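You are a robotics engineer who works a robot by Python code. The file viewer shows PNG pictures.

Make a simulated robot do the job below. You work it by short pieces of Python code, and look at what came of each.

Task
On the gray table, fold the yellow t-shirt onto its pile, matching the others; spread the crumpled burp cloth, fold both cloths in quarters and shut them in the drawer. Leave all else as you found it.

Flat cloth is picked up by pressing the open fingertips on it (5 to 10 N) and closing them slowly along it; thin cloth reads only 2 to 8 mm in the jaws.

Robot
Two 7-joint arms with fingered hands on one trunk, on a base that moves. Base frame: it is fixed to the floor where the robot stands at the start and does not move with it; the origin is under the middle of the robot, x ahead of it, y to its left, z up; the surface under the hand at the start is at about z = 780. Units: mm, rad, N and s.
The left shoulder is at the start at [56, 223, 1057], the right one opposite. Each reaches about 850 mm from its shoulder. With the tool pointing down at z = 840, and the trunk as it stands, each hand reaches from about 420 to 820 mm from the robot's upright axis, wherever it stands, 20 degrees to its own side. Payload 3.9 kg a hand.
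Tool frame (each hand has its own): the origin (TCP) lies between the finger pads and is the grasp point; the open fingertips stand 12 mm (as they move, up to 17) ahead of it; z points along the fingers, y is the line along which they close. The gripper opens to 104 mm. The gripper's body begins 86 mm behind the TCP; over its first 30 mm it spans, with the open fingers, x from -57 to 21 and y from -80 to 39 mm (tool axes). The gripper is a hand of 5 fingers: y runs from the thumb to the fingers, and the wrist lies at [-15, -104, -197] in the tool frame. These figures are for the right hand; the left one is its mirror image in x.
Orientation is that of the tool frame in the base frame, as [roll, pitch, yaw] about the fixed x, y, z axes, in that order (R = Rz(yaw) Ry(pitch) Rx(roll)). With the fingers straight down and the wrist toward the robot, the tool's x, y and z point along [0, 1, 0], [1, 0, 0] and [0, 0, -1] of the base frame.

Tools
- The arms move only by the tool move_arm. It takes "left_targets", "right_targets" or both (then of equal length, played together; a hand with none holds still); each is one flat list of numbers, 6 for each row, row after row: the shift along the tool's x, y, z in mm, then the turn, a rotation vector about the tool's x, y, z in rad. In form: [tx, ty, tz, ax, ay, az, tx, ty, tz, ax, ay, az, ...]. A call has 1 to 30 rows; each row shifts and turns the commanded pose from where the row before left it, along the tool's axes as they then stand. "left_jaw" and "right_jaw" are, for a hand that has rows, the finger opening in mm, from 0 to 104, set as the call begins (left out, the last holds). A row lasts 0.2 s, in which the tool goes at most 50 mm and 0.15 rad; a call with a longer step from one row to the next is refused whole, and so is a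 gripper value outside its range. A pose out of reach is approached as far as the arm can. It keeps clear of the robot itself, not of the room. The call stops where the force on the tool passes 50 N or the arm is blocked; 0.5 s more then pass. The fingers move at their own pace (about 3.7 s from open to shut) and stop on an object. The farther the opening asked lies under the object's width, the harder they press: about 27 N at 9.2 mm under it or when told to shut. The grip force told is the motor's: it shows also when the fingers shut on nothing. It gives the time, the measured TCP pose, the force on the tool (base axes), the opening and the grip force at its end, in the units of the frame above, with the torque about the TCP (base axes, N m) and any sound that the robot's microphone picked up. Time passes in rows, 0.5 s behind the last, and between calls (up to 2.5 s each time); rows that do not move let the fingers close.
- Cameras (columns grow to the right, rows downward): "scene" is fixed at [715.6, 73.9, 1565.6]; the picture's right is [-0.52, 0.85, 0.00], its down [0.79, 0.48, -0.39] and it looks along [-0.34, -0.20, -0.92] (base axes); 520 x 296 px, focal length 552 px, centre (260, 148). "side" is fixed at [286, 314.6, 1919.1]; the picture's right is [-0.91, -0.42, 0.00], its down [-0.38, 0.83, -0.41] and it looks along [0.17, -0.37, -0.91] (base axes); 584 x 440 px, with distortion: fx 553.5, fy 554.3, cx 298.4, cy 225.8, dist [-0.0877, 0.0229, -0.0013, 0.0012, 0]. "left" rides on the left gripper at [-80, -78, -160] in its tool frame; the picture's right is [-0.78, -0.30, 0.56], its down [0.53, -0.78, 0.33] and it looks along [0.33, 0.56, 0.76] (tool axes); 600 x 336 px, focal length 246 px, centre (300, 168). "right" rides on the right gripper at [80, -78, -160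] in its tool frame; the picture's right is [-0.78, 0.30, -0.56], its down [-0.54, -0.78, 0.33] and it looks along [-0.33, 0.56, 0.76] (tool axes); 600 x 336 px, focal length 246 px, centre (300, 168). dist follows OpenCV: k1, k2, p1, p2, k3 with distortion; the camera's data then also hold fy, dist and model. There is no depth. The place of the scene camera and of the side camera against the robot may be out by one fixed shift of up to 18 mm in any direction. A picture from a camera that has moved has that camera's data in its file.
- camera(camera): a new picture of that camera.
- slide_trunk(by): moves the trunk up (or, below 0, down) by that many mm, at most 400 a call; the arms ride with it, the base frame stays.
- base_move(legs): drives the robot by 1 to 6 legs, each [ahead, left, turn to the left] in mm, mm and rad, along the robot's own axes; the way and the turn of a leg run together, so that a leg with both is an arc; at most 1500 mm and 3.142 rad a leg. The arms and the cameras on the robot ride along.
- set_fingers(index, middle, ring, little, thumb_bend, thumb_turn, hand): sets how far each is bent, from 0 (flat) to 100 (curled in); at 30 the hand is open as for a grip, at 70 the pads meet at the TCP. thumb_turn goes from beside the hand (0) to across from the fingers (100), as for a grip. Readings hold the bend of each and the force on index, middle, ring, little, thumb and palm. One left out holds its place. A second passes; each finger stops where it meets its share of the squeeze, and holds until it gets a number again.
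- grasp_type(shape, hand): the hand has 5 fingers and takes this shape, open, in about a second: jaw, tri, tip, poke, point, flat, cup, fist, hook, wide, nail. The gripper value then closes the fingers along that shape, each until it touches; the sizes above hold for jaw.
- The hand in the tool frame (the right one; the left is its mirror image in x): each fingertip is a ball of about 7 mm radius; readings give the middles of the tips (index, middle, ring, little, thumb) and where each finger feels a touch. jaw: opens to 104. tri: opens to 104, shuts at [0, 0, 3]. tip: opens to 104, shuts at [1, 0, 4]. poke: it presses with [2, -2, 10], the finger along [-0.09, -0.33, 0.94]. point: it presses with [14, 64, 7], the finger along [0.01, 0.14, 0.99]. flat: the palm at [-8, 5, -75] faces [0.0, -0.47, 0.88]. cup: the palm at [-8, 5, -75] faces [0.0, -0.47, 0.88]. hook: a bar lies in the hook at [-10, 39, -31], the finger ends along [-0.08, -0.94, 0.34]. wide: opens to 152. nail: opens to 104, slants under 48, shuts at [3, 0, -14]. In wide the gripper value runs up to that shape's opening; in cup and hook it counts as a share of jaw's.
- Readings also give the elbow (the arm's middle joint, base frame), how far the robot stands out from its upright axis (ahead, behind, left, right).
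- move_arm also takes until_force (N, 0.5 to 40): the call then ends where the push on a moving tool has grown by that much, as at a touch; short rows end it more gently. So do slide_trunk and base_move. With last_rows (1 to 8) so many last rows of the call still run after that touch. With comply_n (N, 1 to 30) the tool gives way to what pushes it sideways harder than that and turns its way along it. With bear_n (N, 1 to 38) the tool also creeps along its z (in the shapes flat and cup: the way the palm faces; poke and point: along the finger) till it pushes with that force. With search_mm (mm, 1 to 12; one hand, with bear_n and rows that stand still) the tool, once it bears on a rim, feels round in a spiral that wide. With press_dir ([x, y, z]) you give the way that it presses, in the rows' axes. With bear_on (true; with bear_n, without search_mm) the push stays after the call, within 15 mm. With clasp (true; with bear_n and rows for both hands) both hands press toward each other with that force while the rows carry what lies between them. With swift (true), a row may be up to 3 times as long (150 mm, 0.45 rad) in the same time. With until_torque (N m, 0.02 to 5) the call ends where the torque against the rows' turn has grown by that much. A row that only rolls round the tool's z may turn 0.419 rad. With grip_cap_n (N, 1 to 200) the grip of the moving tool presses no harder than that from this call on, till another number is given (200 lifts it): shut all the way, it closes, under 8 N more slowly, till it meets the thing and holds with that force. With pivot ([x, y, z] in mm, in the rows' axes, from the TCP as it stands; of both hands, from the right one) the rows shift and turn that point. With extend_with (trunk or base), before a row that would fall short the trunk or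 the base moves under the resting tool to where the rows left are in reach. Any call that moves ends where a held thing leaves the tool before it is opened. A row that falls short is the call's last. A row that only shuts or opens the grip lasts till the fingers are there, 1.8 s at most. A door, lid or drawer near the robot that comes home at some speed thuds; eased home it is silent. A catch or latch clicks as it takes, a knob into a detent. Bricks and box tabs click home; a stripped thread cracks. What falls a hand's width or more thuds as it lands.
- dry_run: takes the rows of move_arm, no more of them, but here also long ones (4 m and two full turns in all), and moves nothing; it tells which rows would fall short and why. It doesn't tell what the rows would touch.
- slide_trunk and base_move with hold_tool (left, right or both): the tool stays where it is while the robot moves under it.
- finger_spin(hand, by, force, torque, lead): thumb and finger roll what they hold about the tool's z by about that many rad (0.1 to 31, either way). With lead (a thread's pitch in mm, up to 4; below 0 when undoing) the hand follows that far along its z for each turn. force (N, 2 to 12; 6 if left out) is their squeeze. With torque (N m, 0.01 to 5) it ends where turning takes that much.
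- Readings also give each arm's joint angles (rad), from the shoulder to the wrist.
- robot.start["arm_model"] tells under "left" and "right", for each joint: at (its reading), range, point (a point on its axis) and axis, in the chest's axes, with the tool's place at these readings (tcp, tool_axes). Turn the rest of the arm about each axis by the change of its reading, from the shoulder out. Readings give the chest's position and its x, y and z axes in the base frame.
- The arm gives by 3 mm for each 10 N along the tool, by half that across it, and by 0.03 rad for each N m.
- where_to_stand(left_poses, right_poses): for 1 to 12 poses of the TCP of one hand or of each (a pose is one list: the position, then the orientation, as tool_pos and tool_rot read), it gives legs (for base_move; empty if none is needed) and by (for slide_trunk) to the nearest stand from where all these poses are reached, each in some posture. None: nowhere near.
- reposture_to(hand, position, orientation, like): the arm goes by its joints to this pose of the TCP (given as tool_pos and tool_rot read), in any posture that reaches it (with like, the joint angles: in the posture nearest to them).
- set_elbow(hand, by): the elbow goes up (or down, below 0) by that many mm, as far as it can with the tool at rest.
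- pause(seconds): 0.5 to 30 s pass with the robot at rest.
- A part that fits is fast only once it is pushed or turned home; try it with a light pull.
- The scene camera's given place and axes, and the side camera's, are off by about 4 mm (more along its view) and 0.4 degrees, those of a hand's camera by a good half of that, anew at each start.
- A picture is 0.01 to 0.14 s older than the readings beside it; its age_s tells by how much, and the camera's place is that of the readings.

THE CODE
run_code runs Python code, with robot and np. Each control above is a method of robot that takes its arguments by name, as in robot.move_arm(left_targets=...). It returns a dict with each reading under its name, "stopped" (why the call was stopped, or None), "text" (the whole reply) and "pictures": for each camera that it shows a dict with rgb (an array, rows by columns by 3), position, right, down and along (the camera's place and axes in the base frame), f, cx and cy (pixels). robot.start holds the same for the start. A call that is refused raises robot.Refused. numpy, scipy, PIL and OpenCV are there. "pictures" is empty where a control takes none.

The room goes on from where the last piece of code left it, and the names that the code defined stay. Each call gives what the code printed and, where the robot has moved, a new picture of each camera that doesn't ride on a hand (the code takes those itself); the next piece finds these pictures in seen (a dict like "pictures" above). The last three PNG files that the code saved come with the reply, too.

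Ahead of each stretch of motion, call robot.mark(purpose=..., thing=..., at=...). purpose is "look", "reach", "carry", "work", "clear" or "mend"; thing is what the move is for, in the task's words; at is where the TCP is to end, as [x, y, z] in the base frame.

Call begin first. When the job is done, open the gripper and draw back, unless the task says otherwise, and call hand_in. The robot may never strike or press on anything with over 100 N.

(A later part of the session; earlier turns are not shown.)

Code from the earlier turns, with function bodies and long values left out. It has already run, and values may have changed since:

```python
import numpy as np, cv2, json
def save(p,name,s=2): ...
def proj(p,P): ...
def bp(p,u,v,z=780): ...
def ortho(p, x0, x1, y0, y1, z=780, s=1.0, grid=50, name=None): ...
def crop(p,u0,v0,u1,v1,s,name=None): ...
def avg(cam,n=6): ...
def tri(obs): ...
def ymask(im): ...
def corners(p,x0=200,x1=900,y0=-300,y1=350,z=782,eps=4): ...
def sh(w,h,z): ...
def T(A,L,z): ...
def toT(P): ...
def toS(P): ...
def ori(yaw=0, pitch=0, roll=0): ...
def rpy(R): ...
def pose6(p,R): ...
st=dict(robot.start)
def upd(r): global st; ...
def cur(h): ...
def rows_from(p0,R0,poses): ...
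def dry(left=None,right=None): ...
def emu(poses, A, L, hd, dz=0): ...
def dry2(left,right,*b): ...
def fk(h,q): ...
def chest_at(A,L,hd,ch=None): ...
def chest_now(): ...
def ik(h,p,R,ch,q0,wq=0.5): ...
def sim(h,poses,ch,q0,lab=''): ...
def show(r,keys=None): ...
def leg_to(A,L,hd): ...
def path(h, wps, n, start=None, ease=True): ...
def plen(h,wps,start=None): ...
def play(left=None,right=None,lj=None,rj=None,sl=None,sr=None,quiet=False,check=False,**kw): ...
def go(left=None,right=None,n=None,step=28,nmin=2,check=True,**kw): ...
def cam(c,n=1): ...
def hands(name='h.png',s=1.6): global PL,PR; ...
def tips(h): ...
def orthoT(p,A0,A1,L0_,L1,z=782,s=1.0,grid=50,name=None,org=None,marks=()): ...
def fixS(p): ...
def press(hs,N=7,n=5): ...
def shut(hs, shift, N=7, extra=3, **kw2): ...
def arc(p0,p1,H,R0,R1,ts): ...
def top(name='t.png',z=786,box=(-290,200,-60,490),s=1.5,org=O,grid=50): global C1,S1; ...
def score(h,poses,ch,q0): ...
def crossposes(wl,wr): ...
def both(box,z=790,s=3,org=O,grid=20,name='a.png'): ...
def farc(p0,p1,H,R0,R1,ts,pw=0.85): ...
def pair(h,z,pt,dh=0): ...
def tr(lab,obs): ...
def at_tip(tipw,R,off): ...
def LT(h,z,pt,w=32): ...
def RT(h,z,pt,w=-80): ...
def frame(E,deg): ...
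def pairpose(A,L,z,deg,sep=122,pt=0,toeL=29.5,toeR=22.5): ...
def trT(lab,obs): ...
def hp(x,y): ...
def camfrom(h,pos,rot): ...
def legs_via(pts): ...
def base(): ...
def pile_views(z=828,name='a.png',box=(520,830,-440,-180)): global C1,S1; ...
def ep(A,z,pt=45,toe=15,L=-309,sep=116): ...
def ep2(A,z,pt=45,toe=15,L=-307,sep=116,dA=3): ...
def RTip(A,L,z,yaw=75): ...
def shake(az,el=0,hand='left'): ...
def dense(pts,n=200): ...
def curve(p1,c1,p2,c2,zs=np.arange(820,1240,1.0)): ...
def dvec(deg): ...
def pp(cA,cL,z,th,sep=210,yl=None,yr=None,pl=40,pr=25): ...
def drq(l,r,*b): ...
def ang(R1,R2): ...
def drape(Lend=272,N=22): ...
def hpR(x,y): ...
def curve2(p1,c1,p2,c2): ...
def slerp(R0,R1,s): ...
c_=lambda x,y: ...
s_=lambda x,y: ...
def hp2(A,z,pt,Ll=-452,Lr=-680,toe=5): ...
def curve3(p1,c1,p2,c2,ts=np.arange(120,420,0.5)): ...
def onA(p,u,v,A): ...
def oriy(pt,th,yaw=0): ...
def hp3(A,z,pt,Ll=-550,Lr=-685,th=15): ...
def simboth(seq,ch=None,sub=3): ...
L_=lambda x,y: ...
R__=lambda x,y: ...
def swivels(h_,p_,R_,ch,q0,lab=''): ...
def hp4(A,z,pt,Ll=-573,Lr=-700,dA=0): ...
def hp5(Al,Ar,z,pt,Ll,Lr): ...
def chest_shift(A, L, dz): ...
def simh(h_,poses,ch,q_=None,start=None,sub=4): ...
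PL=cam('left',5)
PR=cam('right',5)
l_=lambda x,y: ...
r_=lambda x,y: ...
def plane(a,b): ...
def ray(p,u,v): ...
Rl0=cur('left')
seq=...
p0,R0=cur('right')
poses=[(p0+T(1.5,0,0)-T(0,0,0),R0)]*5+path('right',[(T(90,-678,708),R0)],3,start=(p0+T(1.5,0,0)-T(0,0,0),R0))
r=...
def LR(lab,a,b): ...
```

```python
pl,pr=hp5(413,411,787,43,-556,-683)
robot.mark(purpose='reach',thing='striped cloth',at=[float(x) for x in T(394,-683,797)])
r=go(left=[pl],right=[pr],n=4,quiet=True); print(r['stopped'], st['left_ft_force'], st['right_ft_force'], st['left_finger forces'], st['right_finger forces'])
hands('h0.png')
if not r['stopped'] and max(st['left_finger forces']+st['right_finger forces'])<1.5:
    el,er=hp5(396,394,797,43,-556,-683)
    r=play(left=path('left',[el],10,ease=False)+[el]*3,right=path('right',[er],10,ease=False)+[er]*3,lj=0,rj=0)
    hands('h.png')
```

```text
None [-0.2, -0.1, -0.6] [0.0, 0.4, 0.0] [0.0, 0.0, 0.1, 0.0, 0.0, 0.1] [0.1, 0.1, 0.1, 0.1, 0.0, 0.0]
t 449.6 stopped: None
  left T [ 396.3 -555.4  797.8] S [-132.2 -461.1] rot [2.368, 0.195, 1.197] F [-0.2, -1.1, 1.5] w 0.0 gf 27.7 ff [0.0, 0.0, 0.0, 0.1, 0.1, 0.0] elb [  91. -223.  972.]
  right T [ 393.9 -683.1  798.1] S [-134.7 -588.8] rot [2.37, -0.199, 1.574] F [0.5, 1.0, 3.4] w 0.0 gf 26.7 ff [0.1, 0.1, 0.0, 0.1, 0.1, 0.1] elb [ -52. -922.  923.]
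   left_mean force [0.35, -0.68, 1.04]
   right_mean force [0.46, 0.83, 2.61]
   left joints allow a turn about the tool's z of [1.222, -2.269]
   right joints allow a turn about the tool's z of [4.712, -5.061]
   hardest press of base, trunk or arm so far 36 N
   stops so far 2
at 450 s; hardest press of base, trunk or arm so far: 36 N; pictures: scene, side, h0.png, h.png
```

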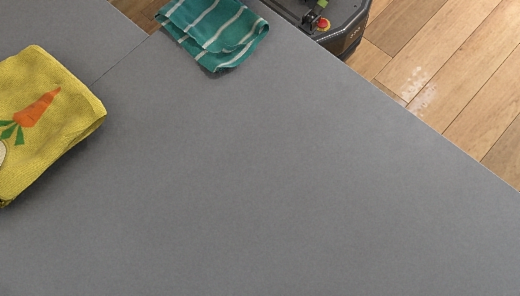

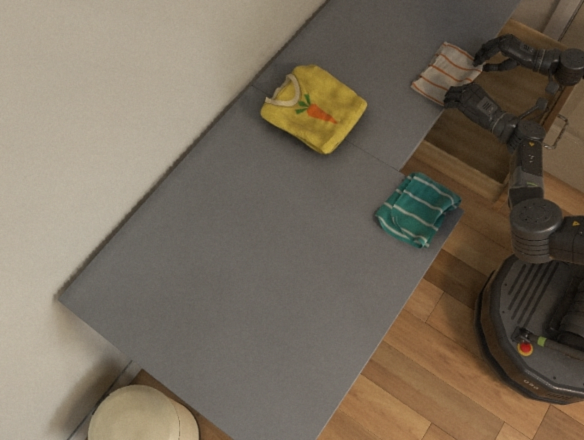

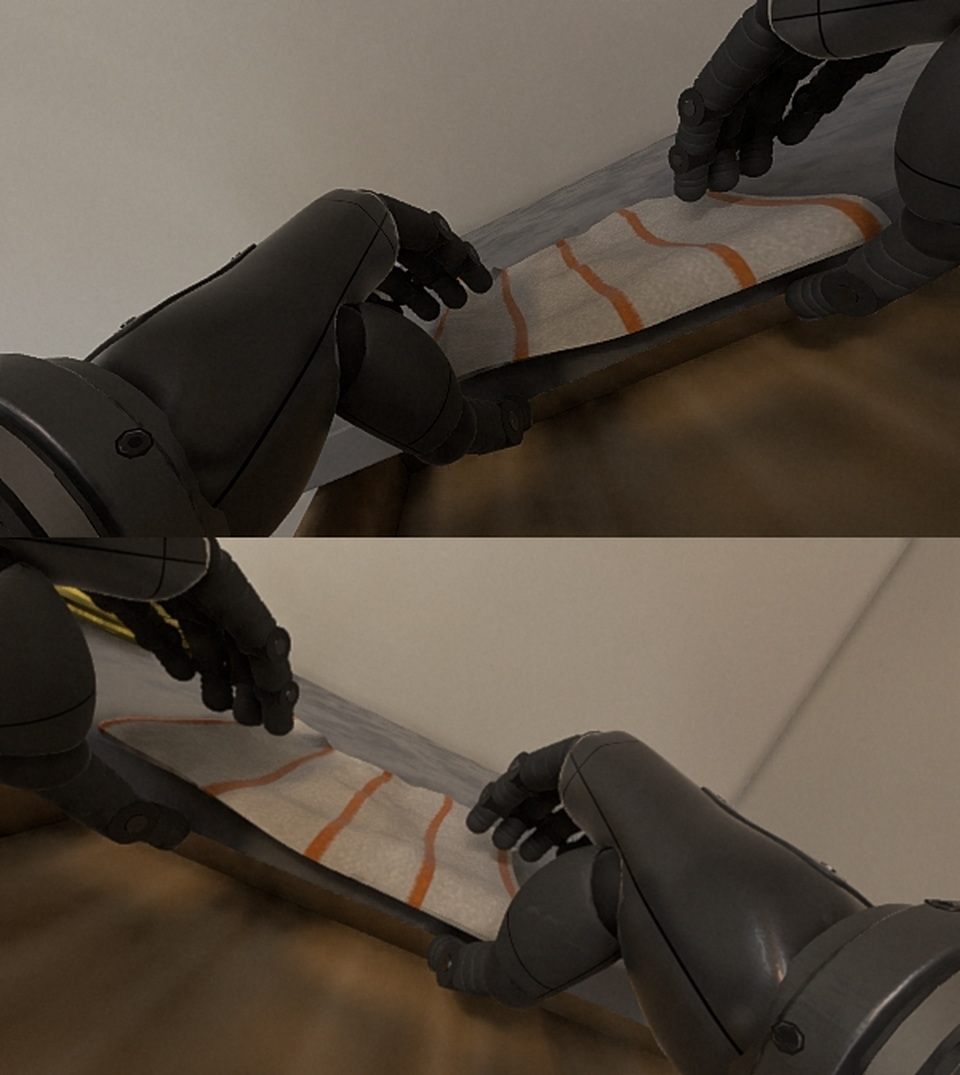

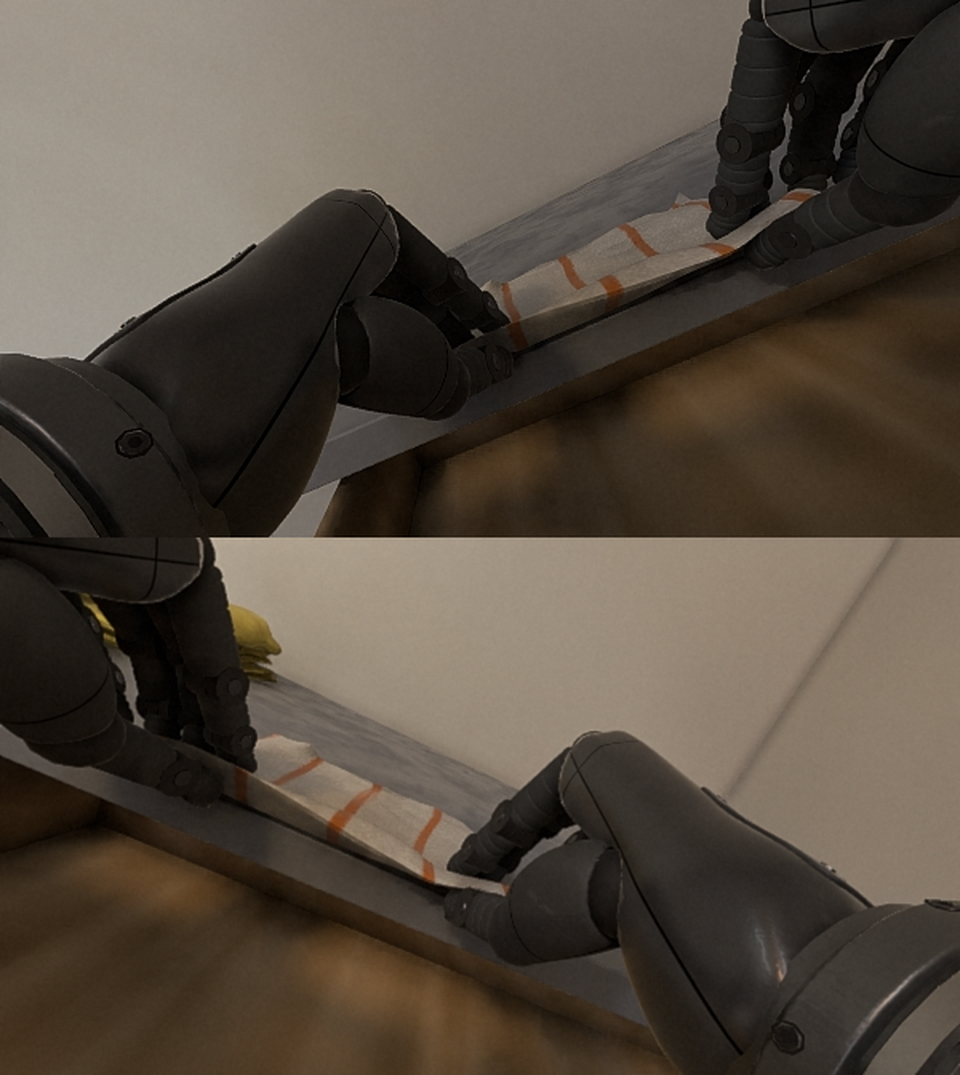

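```python
w1=hp5(385,383,845,36,-556,-683); w2=hp5(352,350,900,26,-556,-683)
robot.mark(purpose='carry',thing='striped cloth',at=[float(x) for x in T(290,-823,695)])
r=go(left=[w1[0],w2[0]],right=[w1[1],w2[1]],n=10)
hands('h.png')
```

```text
t 452.3 stopped: None
  left T [ 351.9 -555.8  900. ] S [-176.7 -461.5] rot [2.675, 0.255, 1.261] F [-0.1, -1.0, -1.0] w 0.0 gf 27.2 ff [0.0, 0.0, 0.0, 0.1, 0.1, 0.0] elb [ 115. -189. 1049.]
  right T [ 351.3 -683.   898.5] S [-177.3 -588.8] rot [2.677, -0.257, 1.513] F [0.3, 1.4, -0.4] w 0.0 gf 26.9 ff [0.0, 0.0, 0.0, 0.0, 0.1, 0.0] elb [ -25. -978. 1041.]
   left joints allow a turn about the tool's z of [3.84, -2.269]
   right joints allow a turn about the tool's z of [2.269, -5.76]
   hardest press of base, trunk or arm so far 36 N
   stops so far 2
at 452 s; hardest press of base, trunk or arm so far: 36 N; pictures: scene, side, h.png
```

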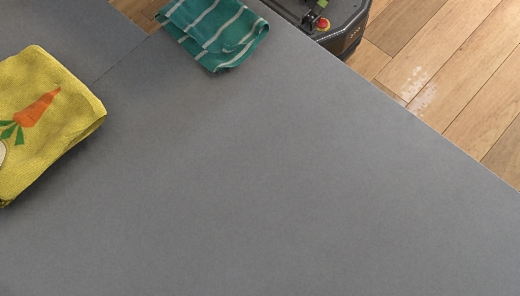

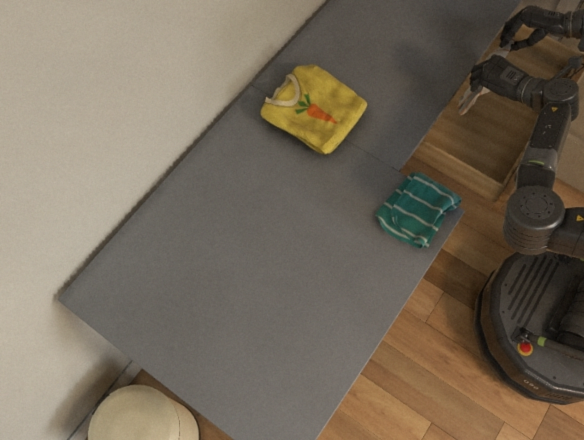

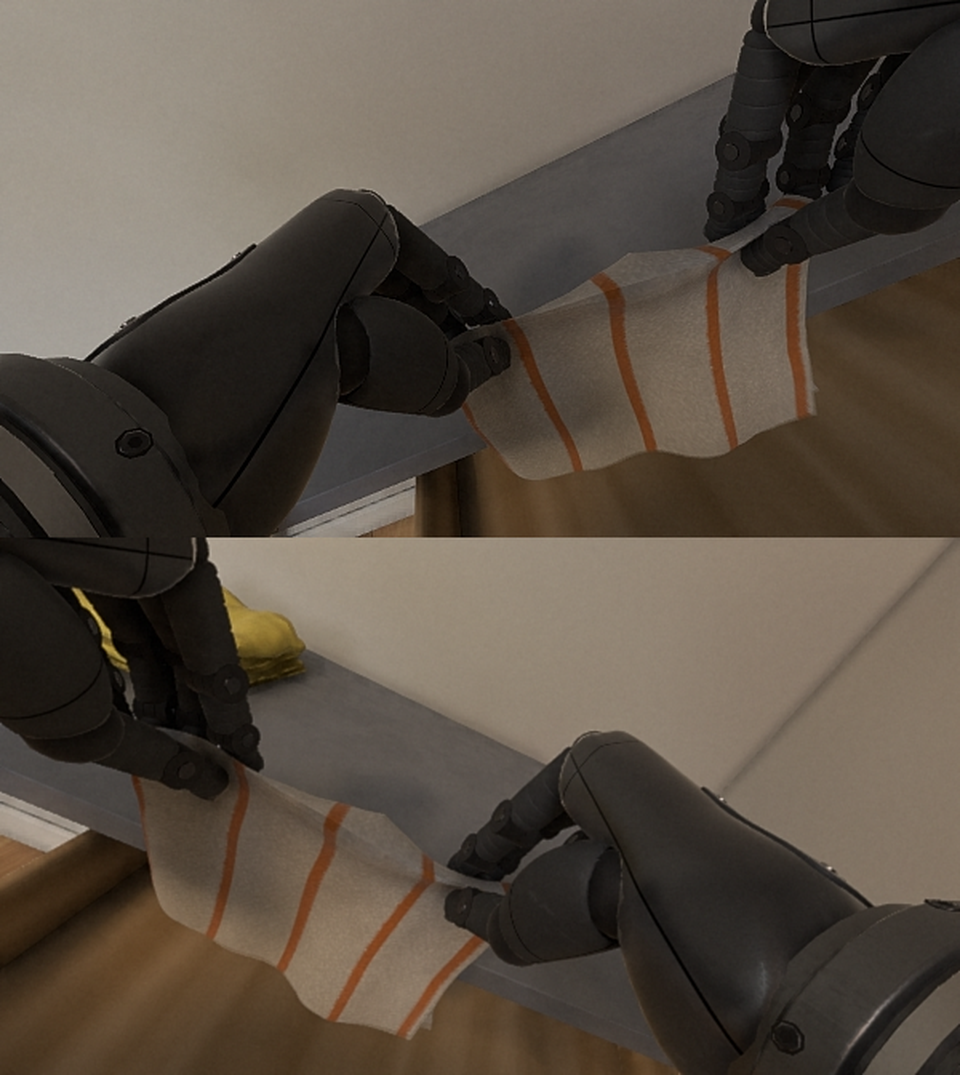

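```python
LR('s2',(577,470),(212,938)); LR('s3',(650,450),(281,970)); LR('s4',(731,449),(333,1020)); LR('s5',(803,417),(403,1036))
PS=fixS(cam('side',8))
crop(PS,420,0,584,230,5,'c.png')
simboth([hp5(372,370,840,22,-696,-823),hp5(372,370,800,20,-696,-823),hp5(345,345,770,15,-696,-823),hp5(290,290,695,5,-696,-823),hp5(262,262,695,0,-696,-823)])
```

```text
s2 [ 348.1 -564.1  777.3] [[-0.3, -0.7], [-0.5, 0.7]]
s3 [ 341.9 -609.9  781.3] [[-0.8, -1.7], [-1.0, 1.6]]
s4 [ 328.8 -650.4  775.9] [[-1.0, -1.8], [-0.9, 1.7]]
s5 [ 330.  -691.7  781.3] [[-2.2, -3.5], [-1.6, 3.4]]
l [ 372. -696.  840.] q [ 1.32 -0.19 -1.63  1.07  0.21 -1.03  1.73] err 0 0.00 elb [ 105. -346. 1024.] wr [ 206. -627.  973.]
l [ 372. -696.  800.] q [ 1.26 -0.22 -1.65  0.97  0.2  -0.96  1.75] err 0 0.00 elb [  96. -355. 1007.] wr [ 211. -627.  939.]
l [ 345. -696.  770.] q [ 1.21 -0.21 -1.66  1.    0.25 -0.98  1.74] err 0 0.00 elb [  91. -352.  994.] wr [ 196. -627.  922.]
l [ 290. -696.  695.] q [ 1.1  -0.22 -1.68  0.98  0.32 -0.96  1.73] err 0 0.00 elb [  73. -355.  961.] wr [ 170. -627.  871.]
l [ 262. -696.  695.] q [ 1.09 -0.2  -1.66  1.06  0.4  -1.03  1.7 ] err 0 0.00 elb [  74. -347.  960.] wr [ 158. -627.  881.]
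r [ 370. -823.  840.] q [ 1.2   1.18 -1.47  1.62  0.65 -0.28  1.12] err 0 0.00 elb [  -61. -1005.  1067.] wr [ 204. -892.  973.]
r [ 370. -823.  800.] q [ 1.14  1.12 -1.47  1.54  0.61 -0.25  1.13] err 0 0.00 elb [ -52. -997. 1051.] wr [ 209. -892.  939.]
r [ 345. -823.  770.] q [ 1.14  1.14 -1.54  1.56  0.67 -0.26  1.11] err 0 0.00 elb [ -56. -999. 1053.] wr [ 196. -892.  922.]
r [ 290. -823.  695.] q [ 1.09  1.12 -1.66  1.54  0.76 -0.25  1.08] err 0 0.00 elb [ -57. -997. 1042.] wr [ 170. -892.  871.]
r [ 262. -823.  695.] q [ 1.17  1.16 -1.76  1.61  0.89 -0.31  1.  ] err 0 0.00 elb [  -62. -1003.  1057.] wr [ 158. -892.  880.]
at 455 s; hardest press of base, trunk or arm so far: 36 N; pictures: c.png
```

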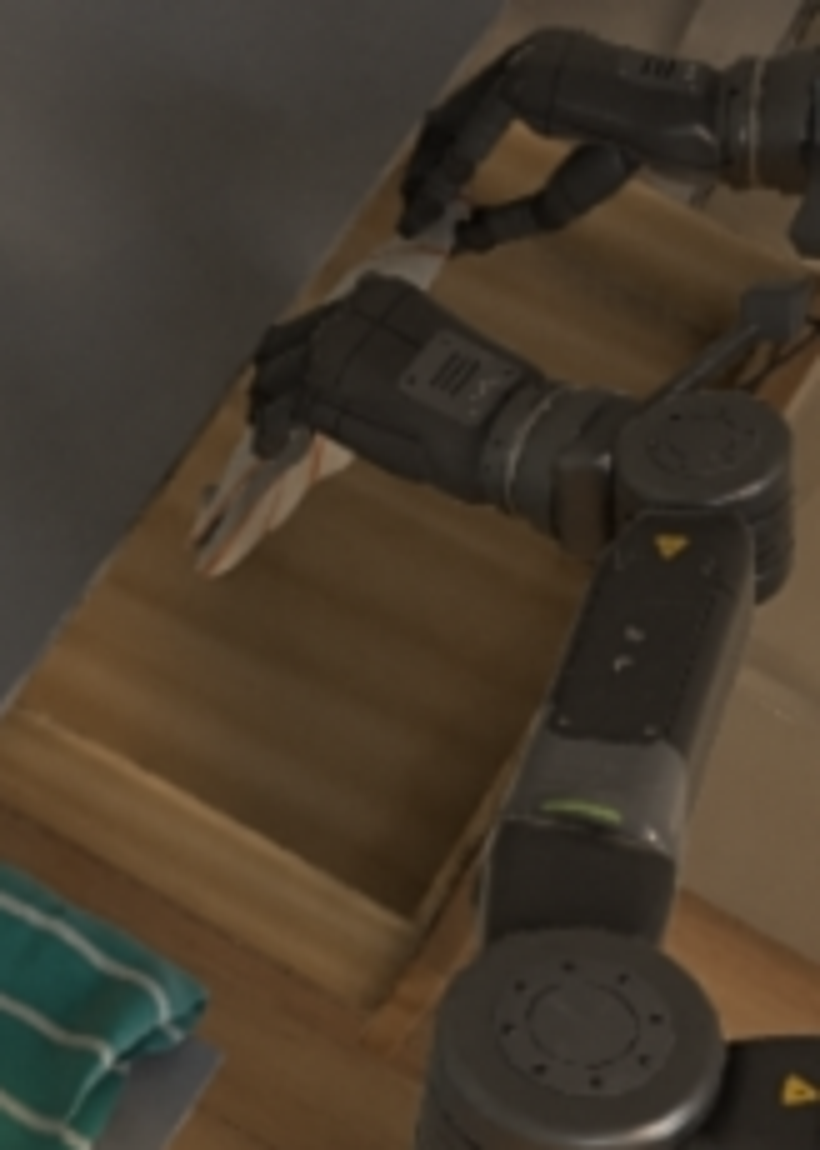

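```python
W=[hp5(352,354,890,24,-620,-747),hp5(366,370,855,22,-696,-823),hp5(388,393,812,22,-696,-823)]
r=go(left=[w[0] for w in W],right=[w[1] for w in W],n=14)
hands('h.png')
```

```text
t 458.4 stopped: None
  left T [ 388.8 -695.8  811.4] S [-139.7 -601.5] rot [2.74, 0.26, 1.281] F [0.0, -1.0, -0.7] w 0.0 gf 27.1 ff [0.0, 0.0, 0.0, 0.1, 0.1, 0.0] elb [  98. -355. 1013.]
  right T [ 393.3 -823.1  812.1] S [-135.2 -728.9] rot [2.742, -0.258, 1.497] F [-0.1, 1.2, -0.3] w 0.0 gf 26.8 ff [0.1, 0.1, 0.0, 0.0, 0.0, 0.0] elb [ -42. -989. 1048.]
   left joints allow a turn about the tool's z of [1.571, -0.349]
   right joints allow a turn about the tool's z of [2.967, -1.571]
   hardest press of base, trunk or arm so far 36 N
   stops so far 2
at 458 s; hardest press of base, trunk or arm so far: 36 N; pictures: scene, side, h.png
```

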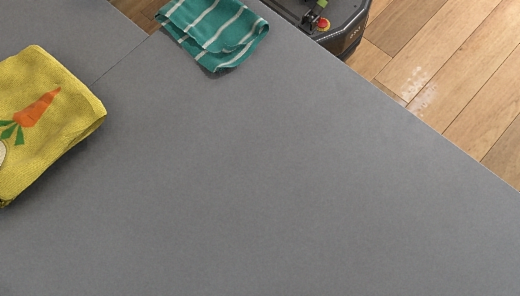

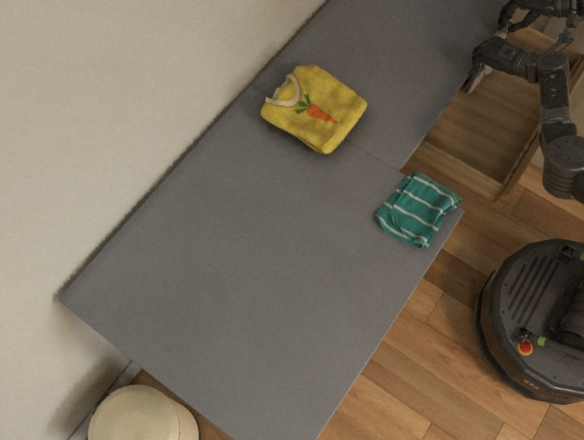

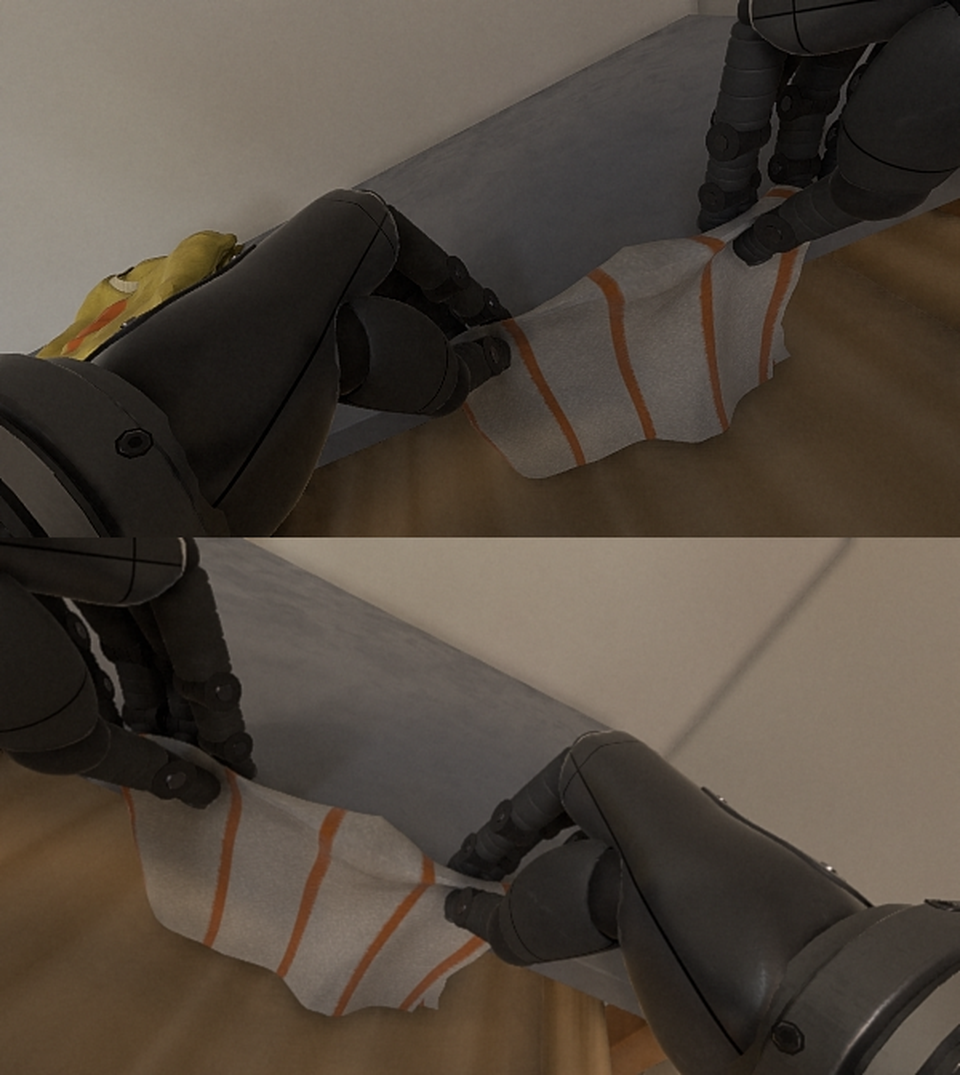

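```python
LR('s2',(582,464),(208,946)); LR('s3',(650,438),(280,975)); LR('s4',(725,431),(338,1014)); LR('s5',(764,382),(405,1008))
crop(PR,300,240,440,336,7,'c.png')
def onZ(p,u,v,z):
    o=toT(np.array(p['position'])); d=np.array(p['along'])+(u-p['cx'])/p['f']*np.array(p['right'])+(v-p['cy'])/p['f']*np.array(p['down']); d=toT(d)-toT(np.zeros(3))
    return o+d*(z-o[2])/d[2]
for z in (678,745):
    print(z,[onZ(PR,u/1.6,(v-537.6)/1.6,z).round() for u,v in((546,1000),(550,1060),(606,1020),(612,1060))])
print(toT(np.array(PR['position'])))
```

```text
s2 [ 373.6 -709.1  699.5] [[0.1, 0.1], [0.1, -0.1]]
s3 [ 373.  -752.4  699.9] [[0.1, 0.1], [0.1, -0.1]]
s4 [ 366.6 -792.5  692.2] [[-0.9, -1.4], [-0.6, 1.5]]
s5 [ 385.4 -829.9  690.6] [[-0.8, -1.1], [-0.4, 1.2]]
678 [array([ 441., -939.,  678.]), array([ 397., -943.,  678.]), array([ 445., -996.,  678.]), array([ 415., -997.,  678.])]
745 [array([ 394., -902.,  745.]), array([ 361., -905.,  745.]), array([ 398., -945.,  745.]), array([ 375., -946.,  745.])]
[ 255.28 -790.21  946.1 ]
at 458 s; hardest press of base, trunk or arm so far: 36 N; pictures: c.png
```

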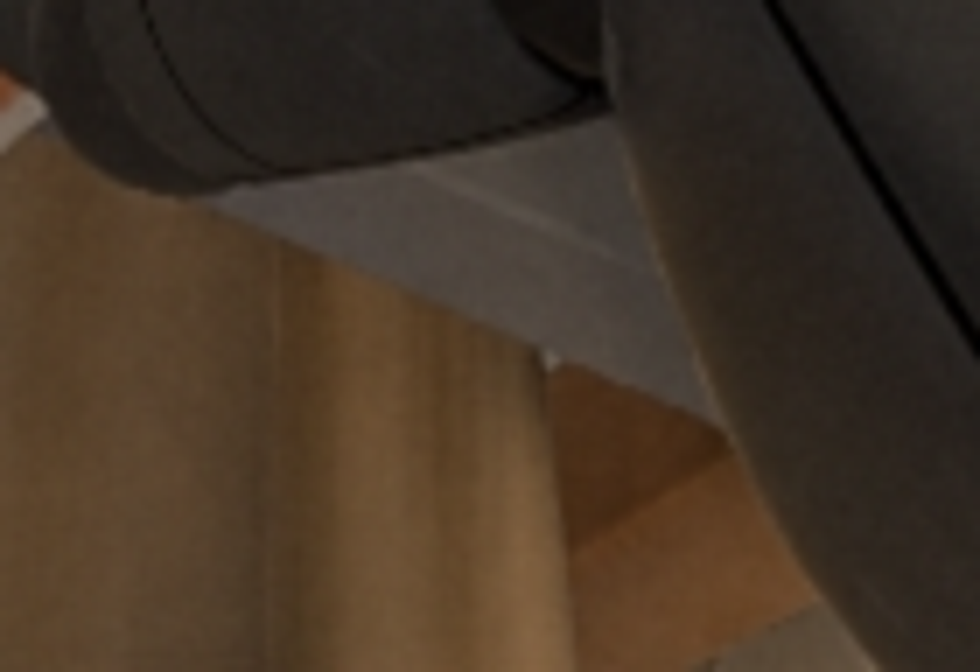

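```python
W=[hp5(385,389,796,22,-696,-823),hp5(360,362,779,20,-696,-823),hp5(322,323,753,15,-696,-823),hp5(286,286,724,8,-696,-823)]
r=go(left=[w[0] for w in W],right=[w[1] for w in W],n=12)
hands('h.png')
```

```text
t 461.6 stopped: None
  left T [ 286.  -695.5  724.9] S [-242.5 -601.3] rot [2.996, 0.275, 1.348] F [0.0, -1.0, -0.4] w 0.0 gf 27.3 ff [0.0, 0.1, 0.0, 0.0, 0.1, 0.0] elb [  75. -339.  958.]
  right T [ 285.9 -822.7  724.3] S [-242.6 -728.4] rot [2.991, -0.278, 1.424] F [0.1, 1.1, -0.4] w 0.0 gf 26.9 ff [0.0, 0.0, 0.0, 0.0, 0.0, 0.0] elb [  -81. -1007.  1045.]
   left joints allow a turn about the tool's z of [1.92, -0.349]
   right joints allow a turn about the tool's z of [2.967, -0.175]
   hardest press of base, trunk or arm so far 36 N
   stops so far 2
at 462 s; hardest press of base, trunk or arm so far: 36 N; pictures: scene, side, h.png
```

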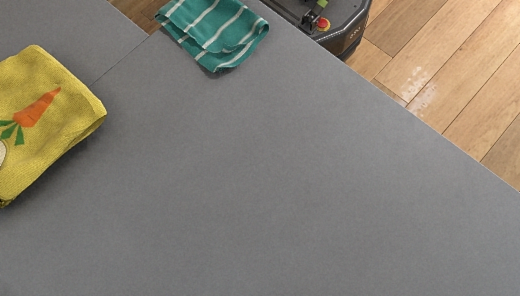

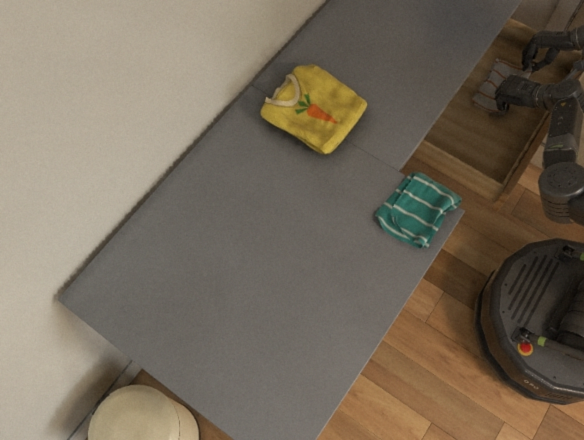

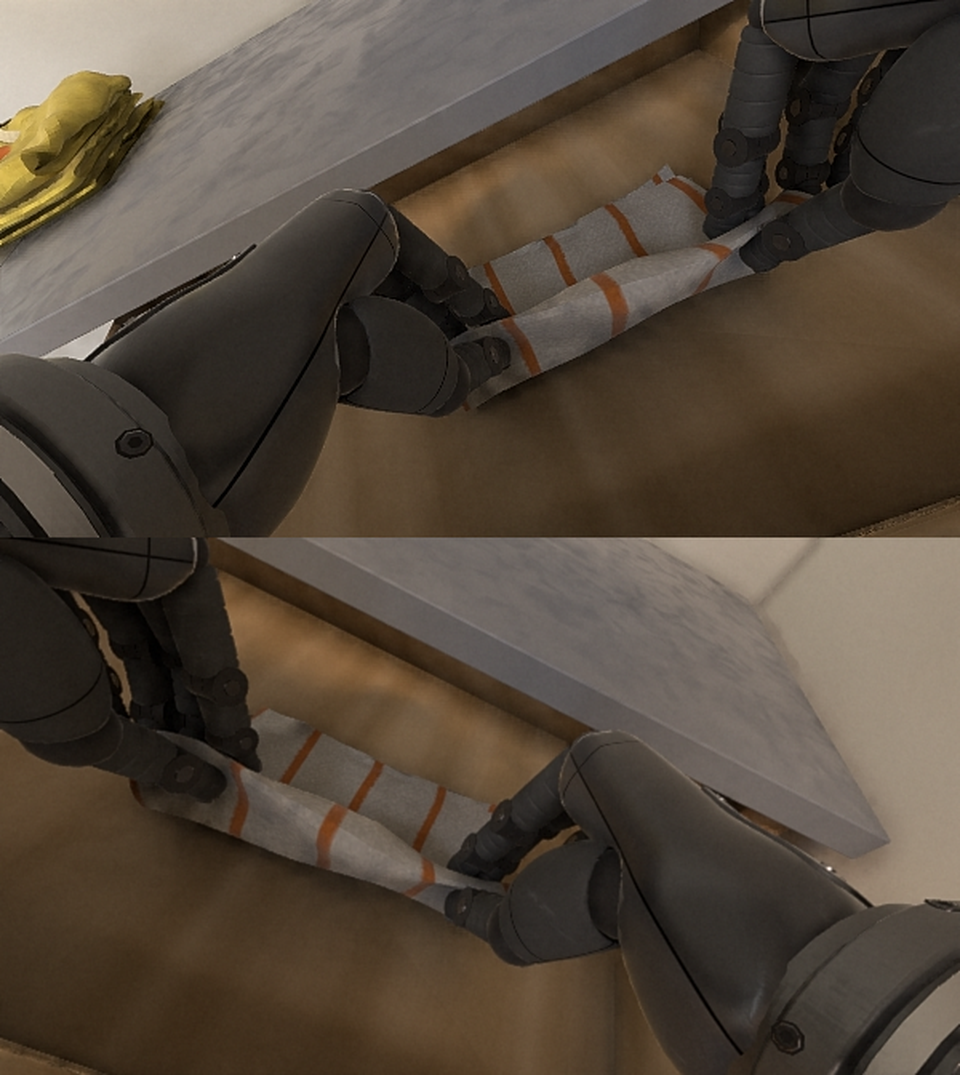

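```python
LR('s2',(487,264),(318,733)); LR('s3',(547,237),(381,763)); LR('s4',(610,206),(444,788))
LR('b2',(535,374),(234,835)); LR('b3',(619,332),(323,866)); LR('b4',(700,290),(412,893))
for z in (745,):
    print([onZ(PL,u/1.6,v/1.6,z).round() for u,v in((850,534),(955,497))],[onZ(PR,u/1.6,(v-537.6)/1.6,z).round() for u,v in((3,1041),(95,1072))])
print(toT(np.array(PR['position'])),toT(np.array(PL['position'])))
print([onZ(PL,u/1.6,v/1.6,679).round() for u,v in((420,195),(700,50))])
```

```text
s2 [ 359.7 -705.7  692.6] [[0.1, 0.2], [0.1, -0.2]]
s3 [ 359.4 -748.9  691.9] [[0.0, 0.1], [0.1, -0.1]]
s4 [ 358.4 -792.7  695.5] [[-0.3, -0.6], [-0.3, 0.6]]
b2 [ 273.4 -709.3  695.6] [[0.1, 0.3], [0.2, -0.3]]
b3 [ 271.1 -755.4  706.7] [[0.1, 0.2], [0.1, -0.2]]
b4 [ 277.3 -799.5  702.6] [[-0.5, -0.8], [-0.4, 0.8]]
[array([ 180., -773.,  745.]), array([ 180., -798.,  745.])] [array([ 180., -721.,  745.]), array([ 180., -743.,  745.])]
[ 183.99 -789.69  887.4 ] [ 183.8  -729.93  887.3 ]
[array([ 485., -668.,  679.]), array([ 489., -938.,  679.])]
at 462 s; hardest press of base, trunk or arm so far: 36 N; pictures: none, as the robot has not moved
```

```python
W=[hp5(263,263,710,1,-696,-823),hp5(245,245,702,-6,-696,-823)]
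simboth(W+[hp5(226,226,702,-13,-696,-823),hp5(250,250,770,-5,-696,-823)])
r=go(left=[w[0] for w in W],right=[w[1] for w in W],n=7,until_force=4)
hands('h.png')
```

```text
l [ 263. -696.  710.] q [ 1.06 -0.18 -1.58  1.11  0.34 -1.08  1.66] err 0 0.00 elb [  71. -342.  954.] wr [ 155. -627.  894.]
l [ 245. -696.  702.] q [ 1.06 -0.18 -1.55  1.1   0.47 -1.09  1.59] err 0 0.00 elb [  70. -343.  952.] wr [ 161. -627.  897.]
l [ 226. -696.  702.] q [ 1.06 -0.18 -1.51  1.1   0.59 -1.13  1.53] err 0 0.00 elb [  70. -344.  952.] wr [ 166. -627.  906.]
l [ 250. -696.  770.] q [ 1.16 -0.15 -1.49  1.25  0.53 -1.23  1.59] err 0 0.00 elb [  88. -334.  979.] wr [ 162. -627.  964.]
r [ 263. -823.  710.] q [ 1.11  1.19 -1.64  1.65  0.9  -0.35  0.96] err 0 0.00 elb [  -74. -1008.  1054.] wr [ 155. -892.  894.]
r [ 245. -823.  702.] q [ 1.18  1.18 -1.71  1.64  1.13 -0.43  0.8 ] err 0 0.00 elb [  -67. -1007.  1061.] wr [ 161. -892.  897.]
r [ 226. -823.  702.] q [ 1.22  1.18 -1.74  1.64  1.3  -0.54  0.69] err 0 0.00 elb [  -64. -1007.  1065.] wr [ 166. -892.  906.]
r [ 250. -823.  770.] q [ 1.3   1.27 -1.68  1.76  1.21 -0.56  0.76] err 0 0.00 elb [  -84. -1019.  1086.] wr [ 162. -892.  964.]
t 464.2 stopped: None
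  left T [ 244.8 -695.7  702.2] S [-283.7 -601.5] rot [-3.033, 0.279, 1.414] F [0.8, -1.9, 1.5] w 0.0 gf 26.8 ff [0.0, 0.1, 0.0, 0.0, 0.0, 0.0] elb [  72. -340.  952.]
  right T [ 245.1 -823.4  702.2] S [-283.5 -729.2] rot [-3.029, -0.274, 1.364] F [0.9, 1.1, -0.4] w 0.0 gf 27.2 ff [0.1, 0.0, 0.0, 0.0, 0.0, 0.0] elb [  -68. -1005.  1062.]
   left joints allow a turn about the tool's z of [0.873, -0.349]
   right joints allow a turn about the tool's z of [3.142, 0.0]
   hardest press of base, trunk or arm so far 36 N
   stops so far 2
at 464 s; hardest press of base, trunk or arm so far: 36 N; pictures: scene, side, h.png
```

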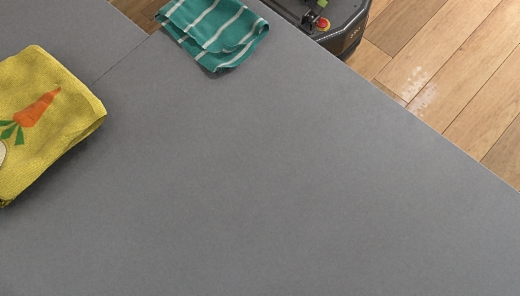

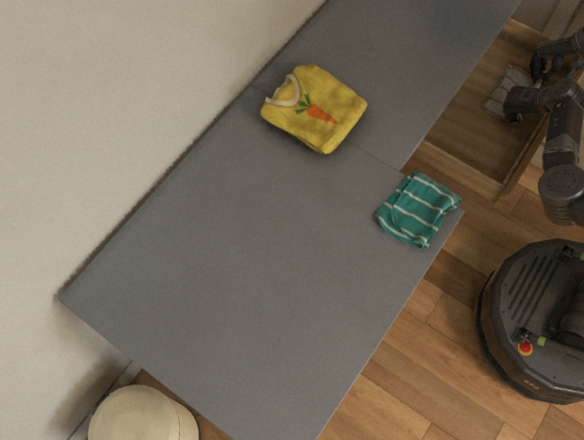

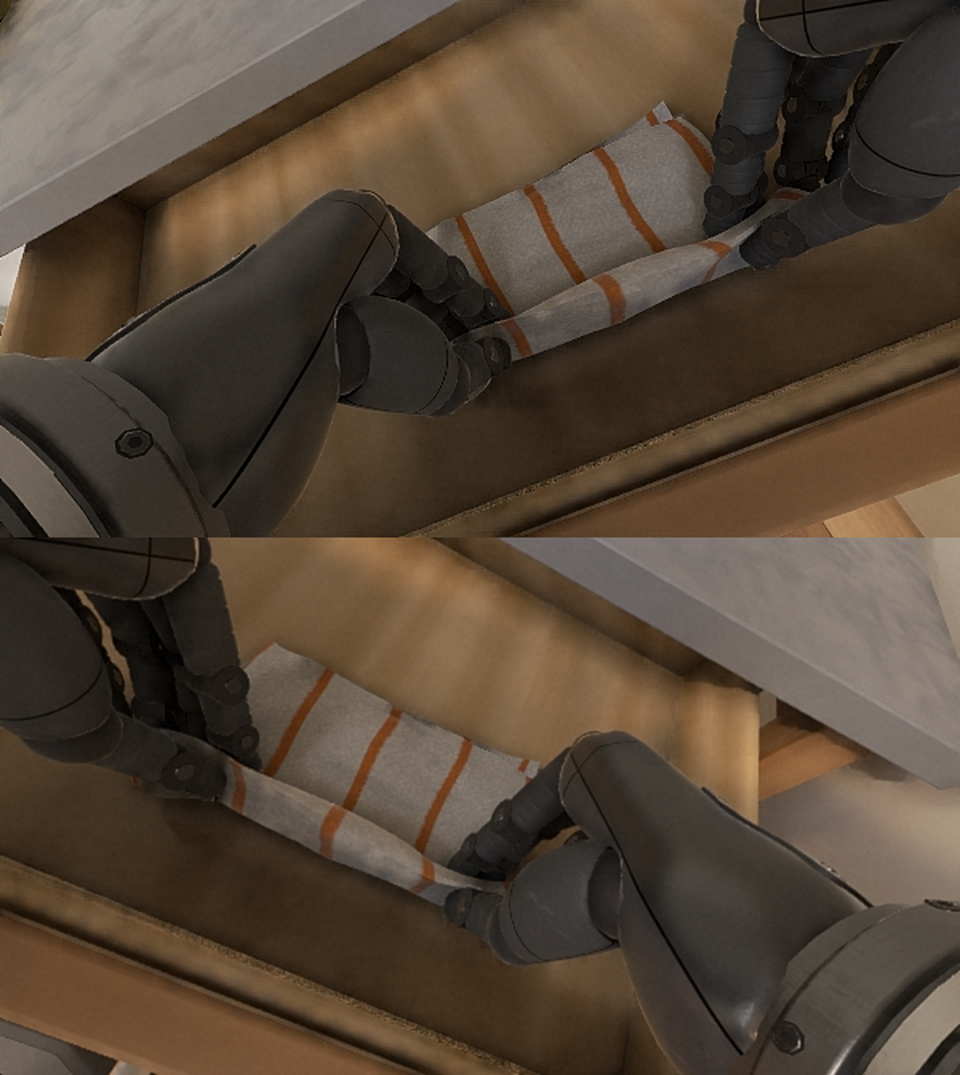

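```python
robot.mark(purpose='clear',thing='striped cloth',at=[float(x) for x in T(250,-823,790)])
a=hp5(240,240,704,-8,-696,-823); b=hp5(222,222,704,-15,-696,-823)
r=play(left=path('left',[a[0]],3,ease=False)+path('left',[b[0]],4,start=a[0],ease=False),right=path('right',[a[1]],3,ease=False)+path('right',[b[1]],4,start=a[1],ease=False),lj=16,rj=16,until_force=5)
hands('h.png')
```

```text
t 466.2 stopped: None
  left T [ 222.2 -696.1  703.6] S [-306.4 -601.8] rot [-2.87, 0.265, 1.467] F [0.3, 0.0, -0.3] w 16.6 gf 0.1 ff [0.0, 0.1, 0.0, 0.1, 0.0, 0.1] elb [  70. -342.  953.]
  right T [ 221.3 -822.6  703.3] S [-307.2 -728.4] rot [-2.868, -0.273, 1.31] F [0.1, -0.3, -0.3] w 17.2 gf 0.0 ff [0.0, 0.1, 0.0, 0.0, 0.0, 0.0] elb [  -66. -1006.  1067.]
   left joints allow a turn about the tool's z of [0.873, -0.349]
   right joints allow a turn about the tool's z of [2.793, 0.0]
   hardest press of base, trunk or arm so far 36 N
   stops so far 2
at 466 s; hardest press of base, trunk or arm so far: 36 N; pictures: scene, side, h.png
```

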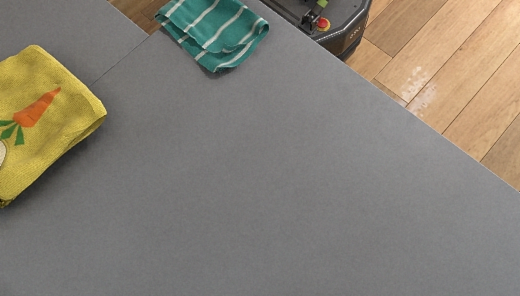

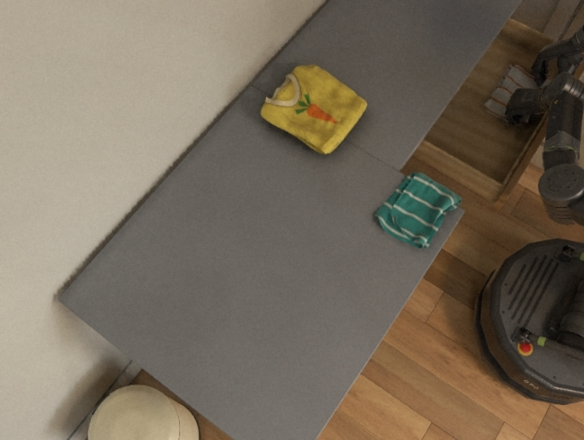

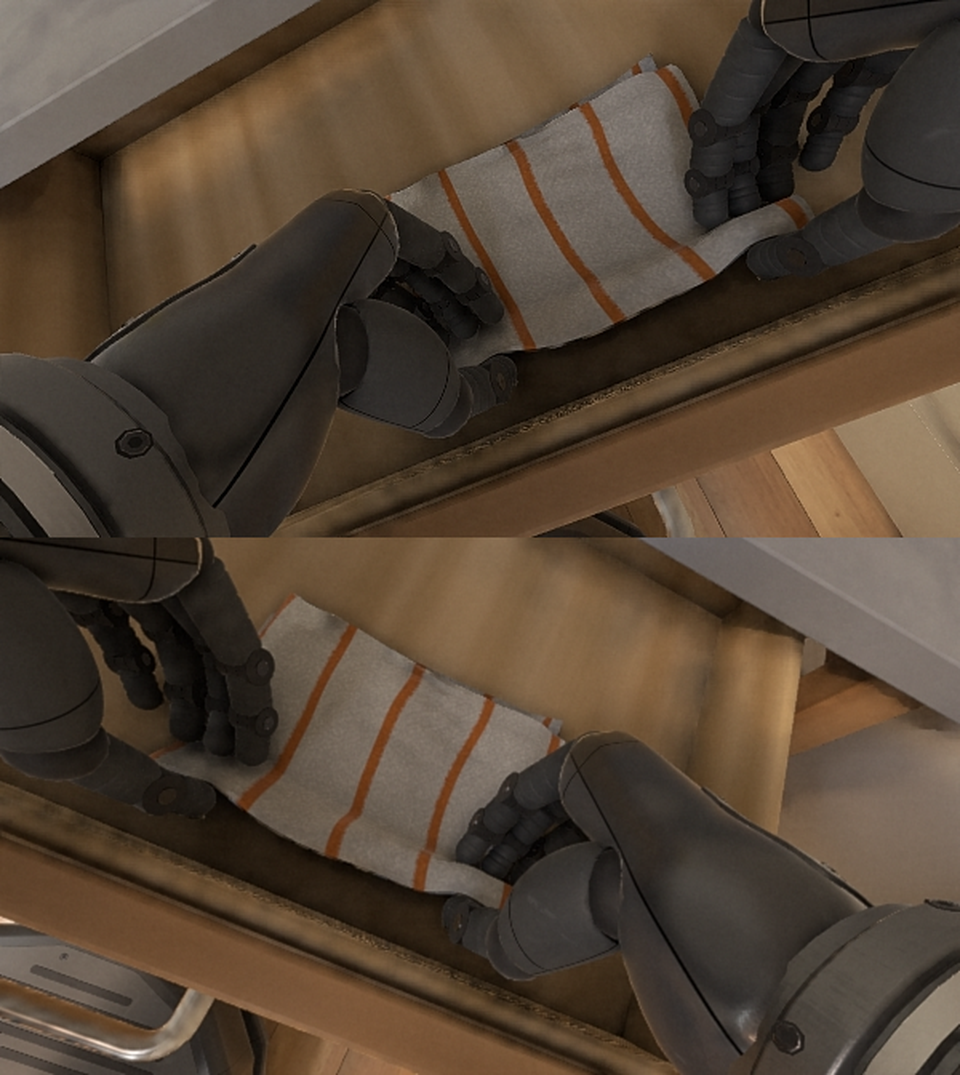

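```python
a=hp5(220,220,708,-16,-696,-823); b=hp5(228,228,750,-12,-692,-823); c=hp5(235,245,815,0,-640,-815)
r=play(left=path('left',[a[0]],3,ease=False)+path('left',[b[0],c[0]],7,start=a[0]),right=path('right',[a[1]],3,ease=False)+path('right',[b[1],c[1]],7,start=a[1]),lj=36,rj=36,check=True)
hands('h.png')
```

```text
t 468.9 stopped: None
  left T [ 235.2 -640.   814.5] S [-293.4 -545.7] rot [3.142, 0.281, 1.388] F [0.3, -0.2, -0.5] w 35.1 gf 0.1 ff [0.1, 0.0, 0.1, 0.0, 0.0, 0.0] elb [ 101. -267.  988.]
  right T [ 245.  -815.4  815.4] S [-283.5 -721.1] rot [-3.142, -0.278, 1.391] F [0.3, -0.2, -0.4] w 36.4 gf 0.1 ff [0.0, 0.0, 0.0, 0.0, 0.0, 0.1] elb [ -109. -1025.  1101.]
   left joints allow a turn about the tool's z of [1.047, -1.222]
   right joints allow a turn about the tool's z of [2.443, -0.175]
   hardest press of base, trunk or arm so far 36 N
   stops so far 2
at 469 s; hardest press of base, trunk or arm so far: 36 N; pictures: scene, side, h.png
```

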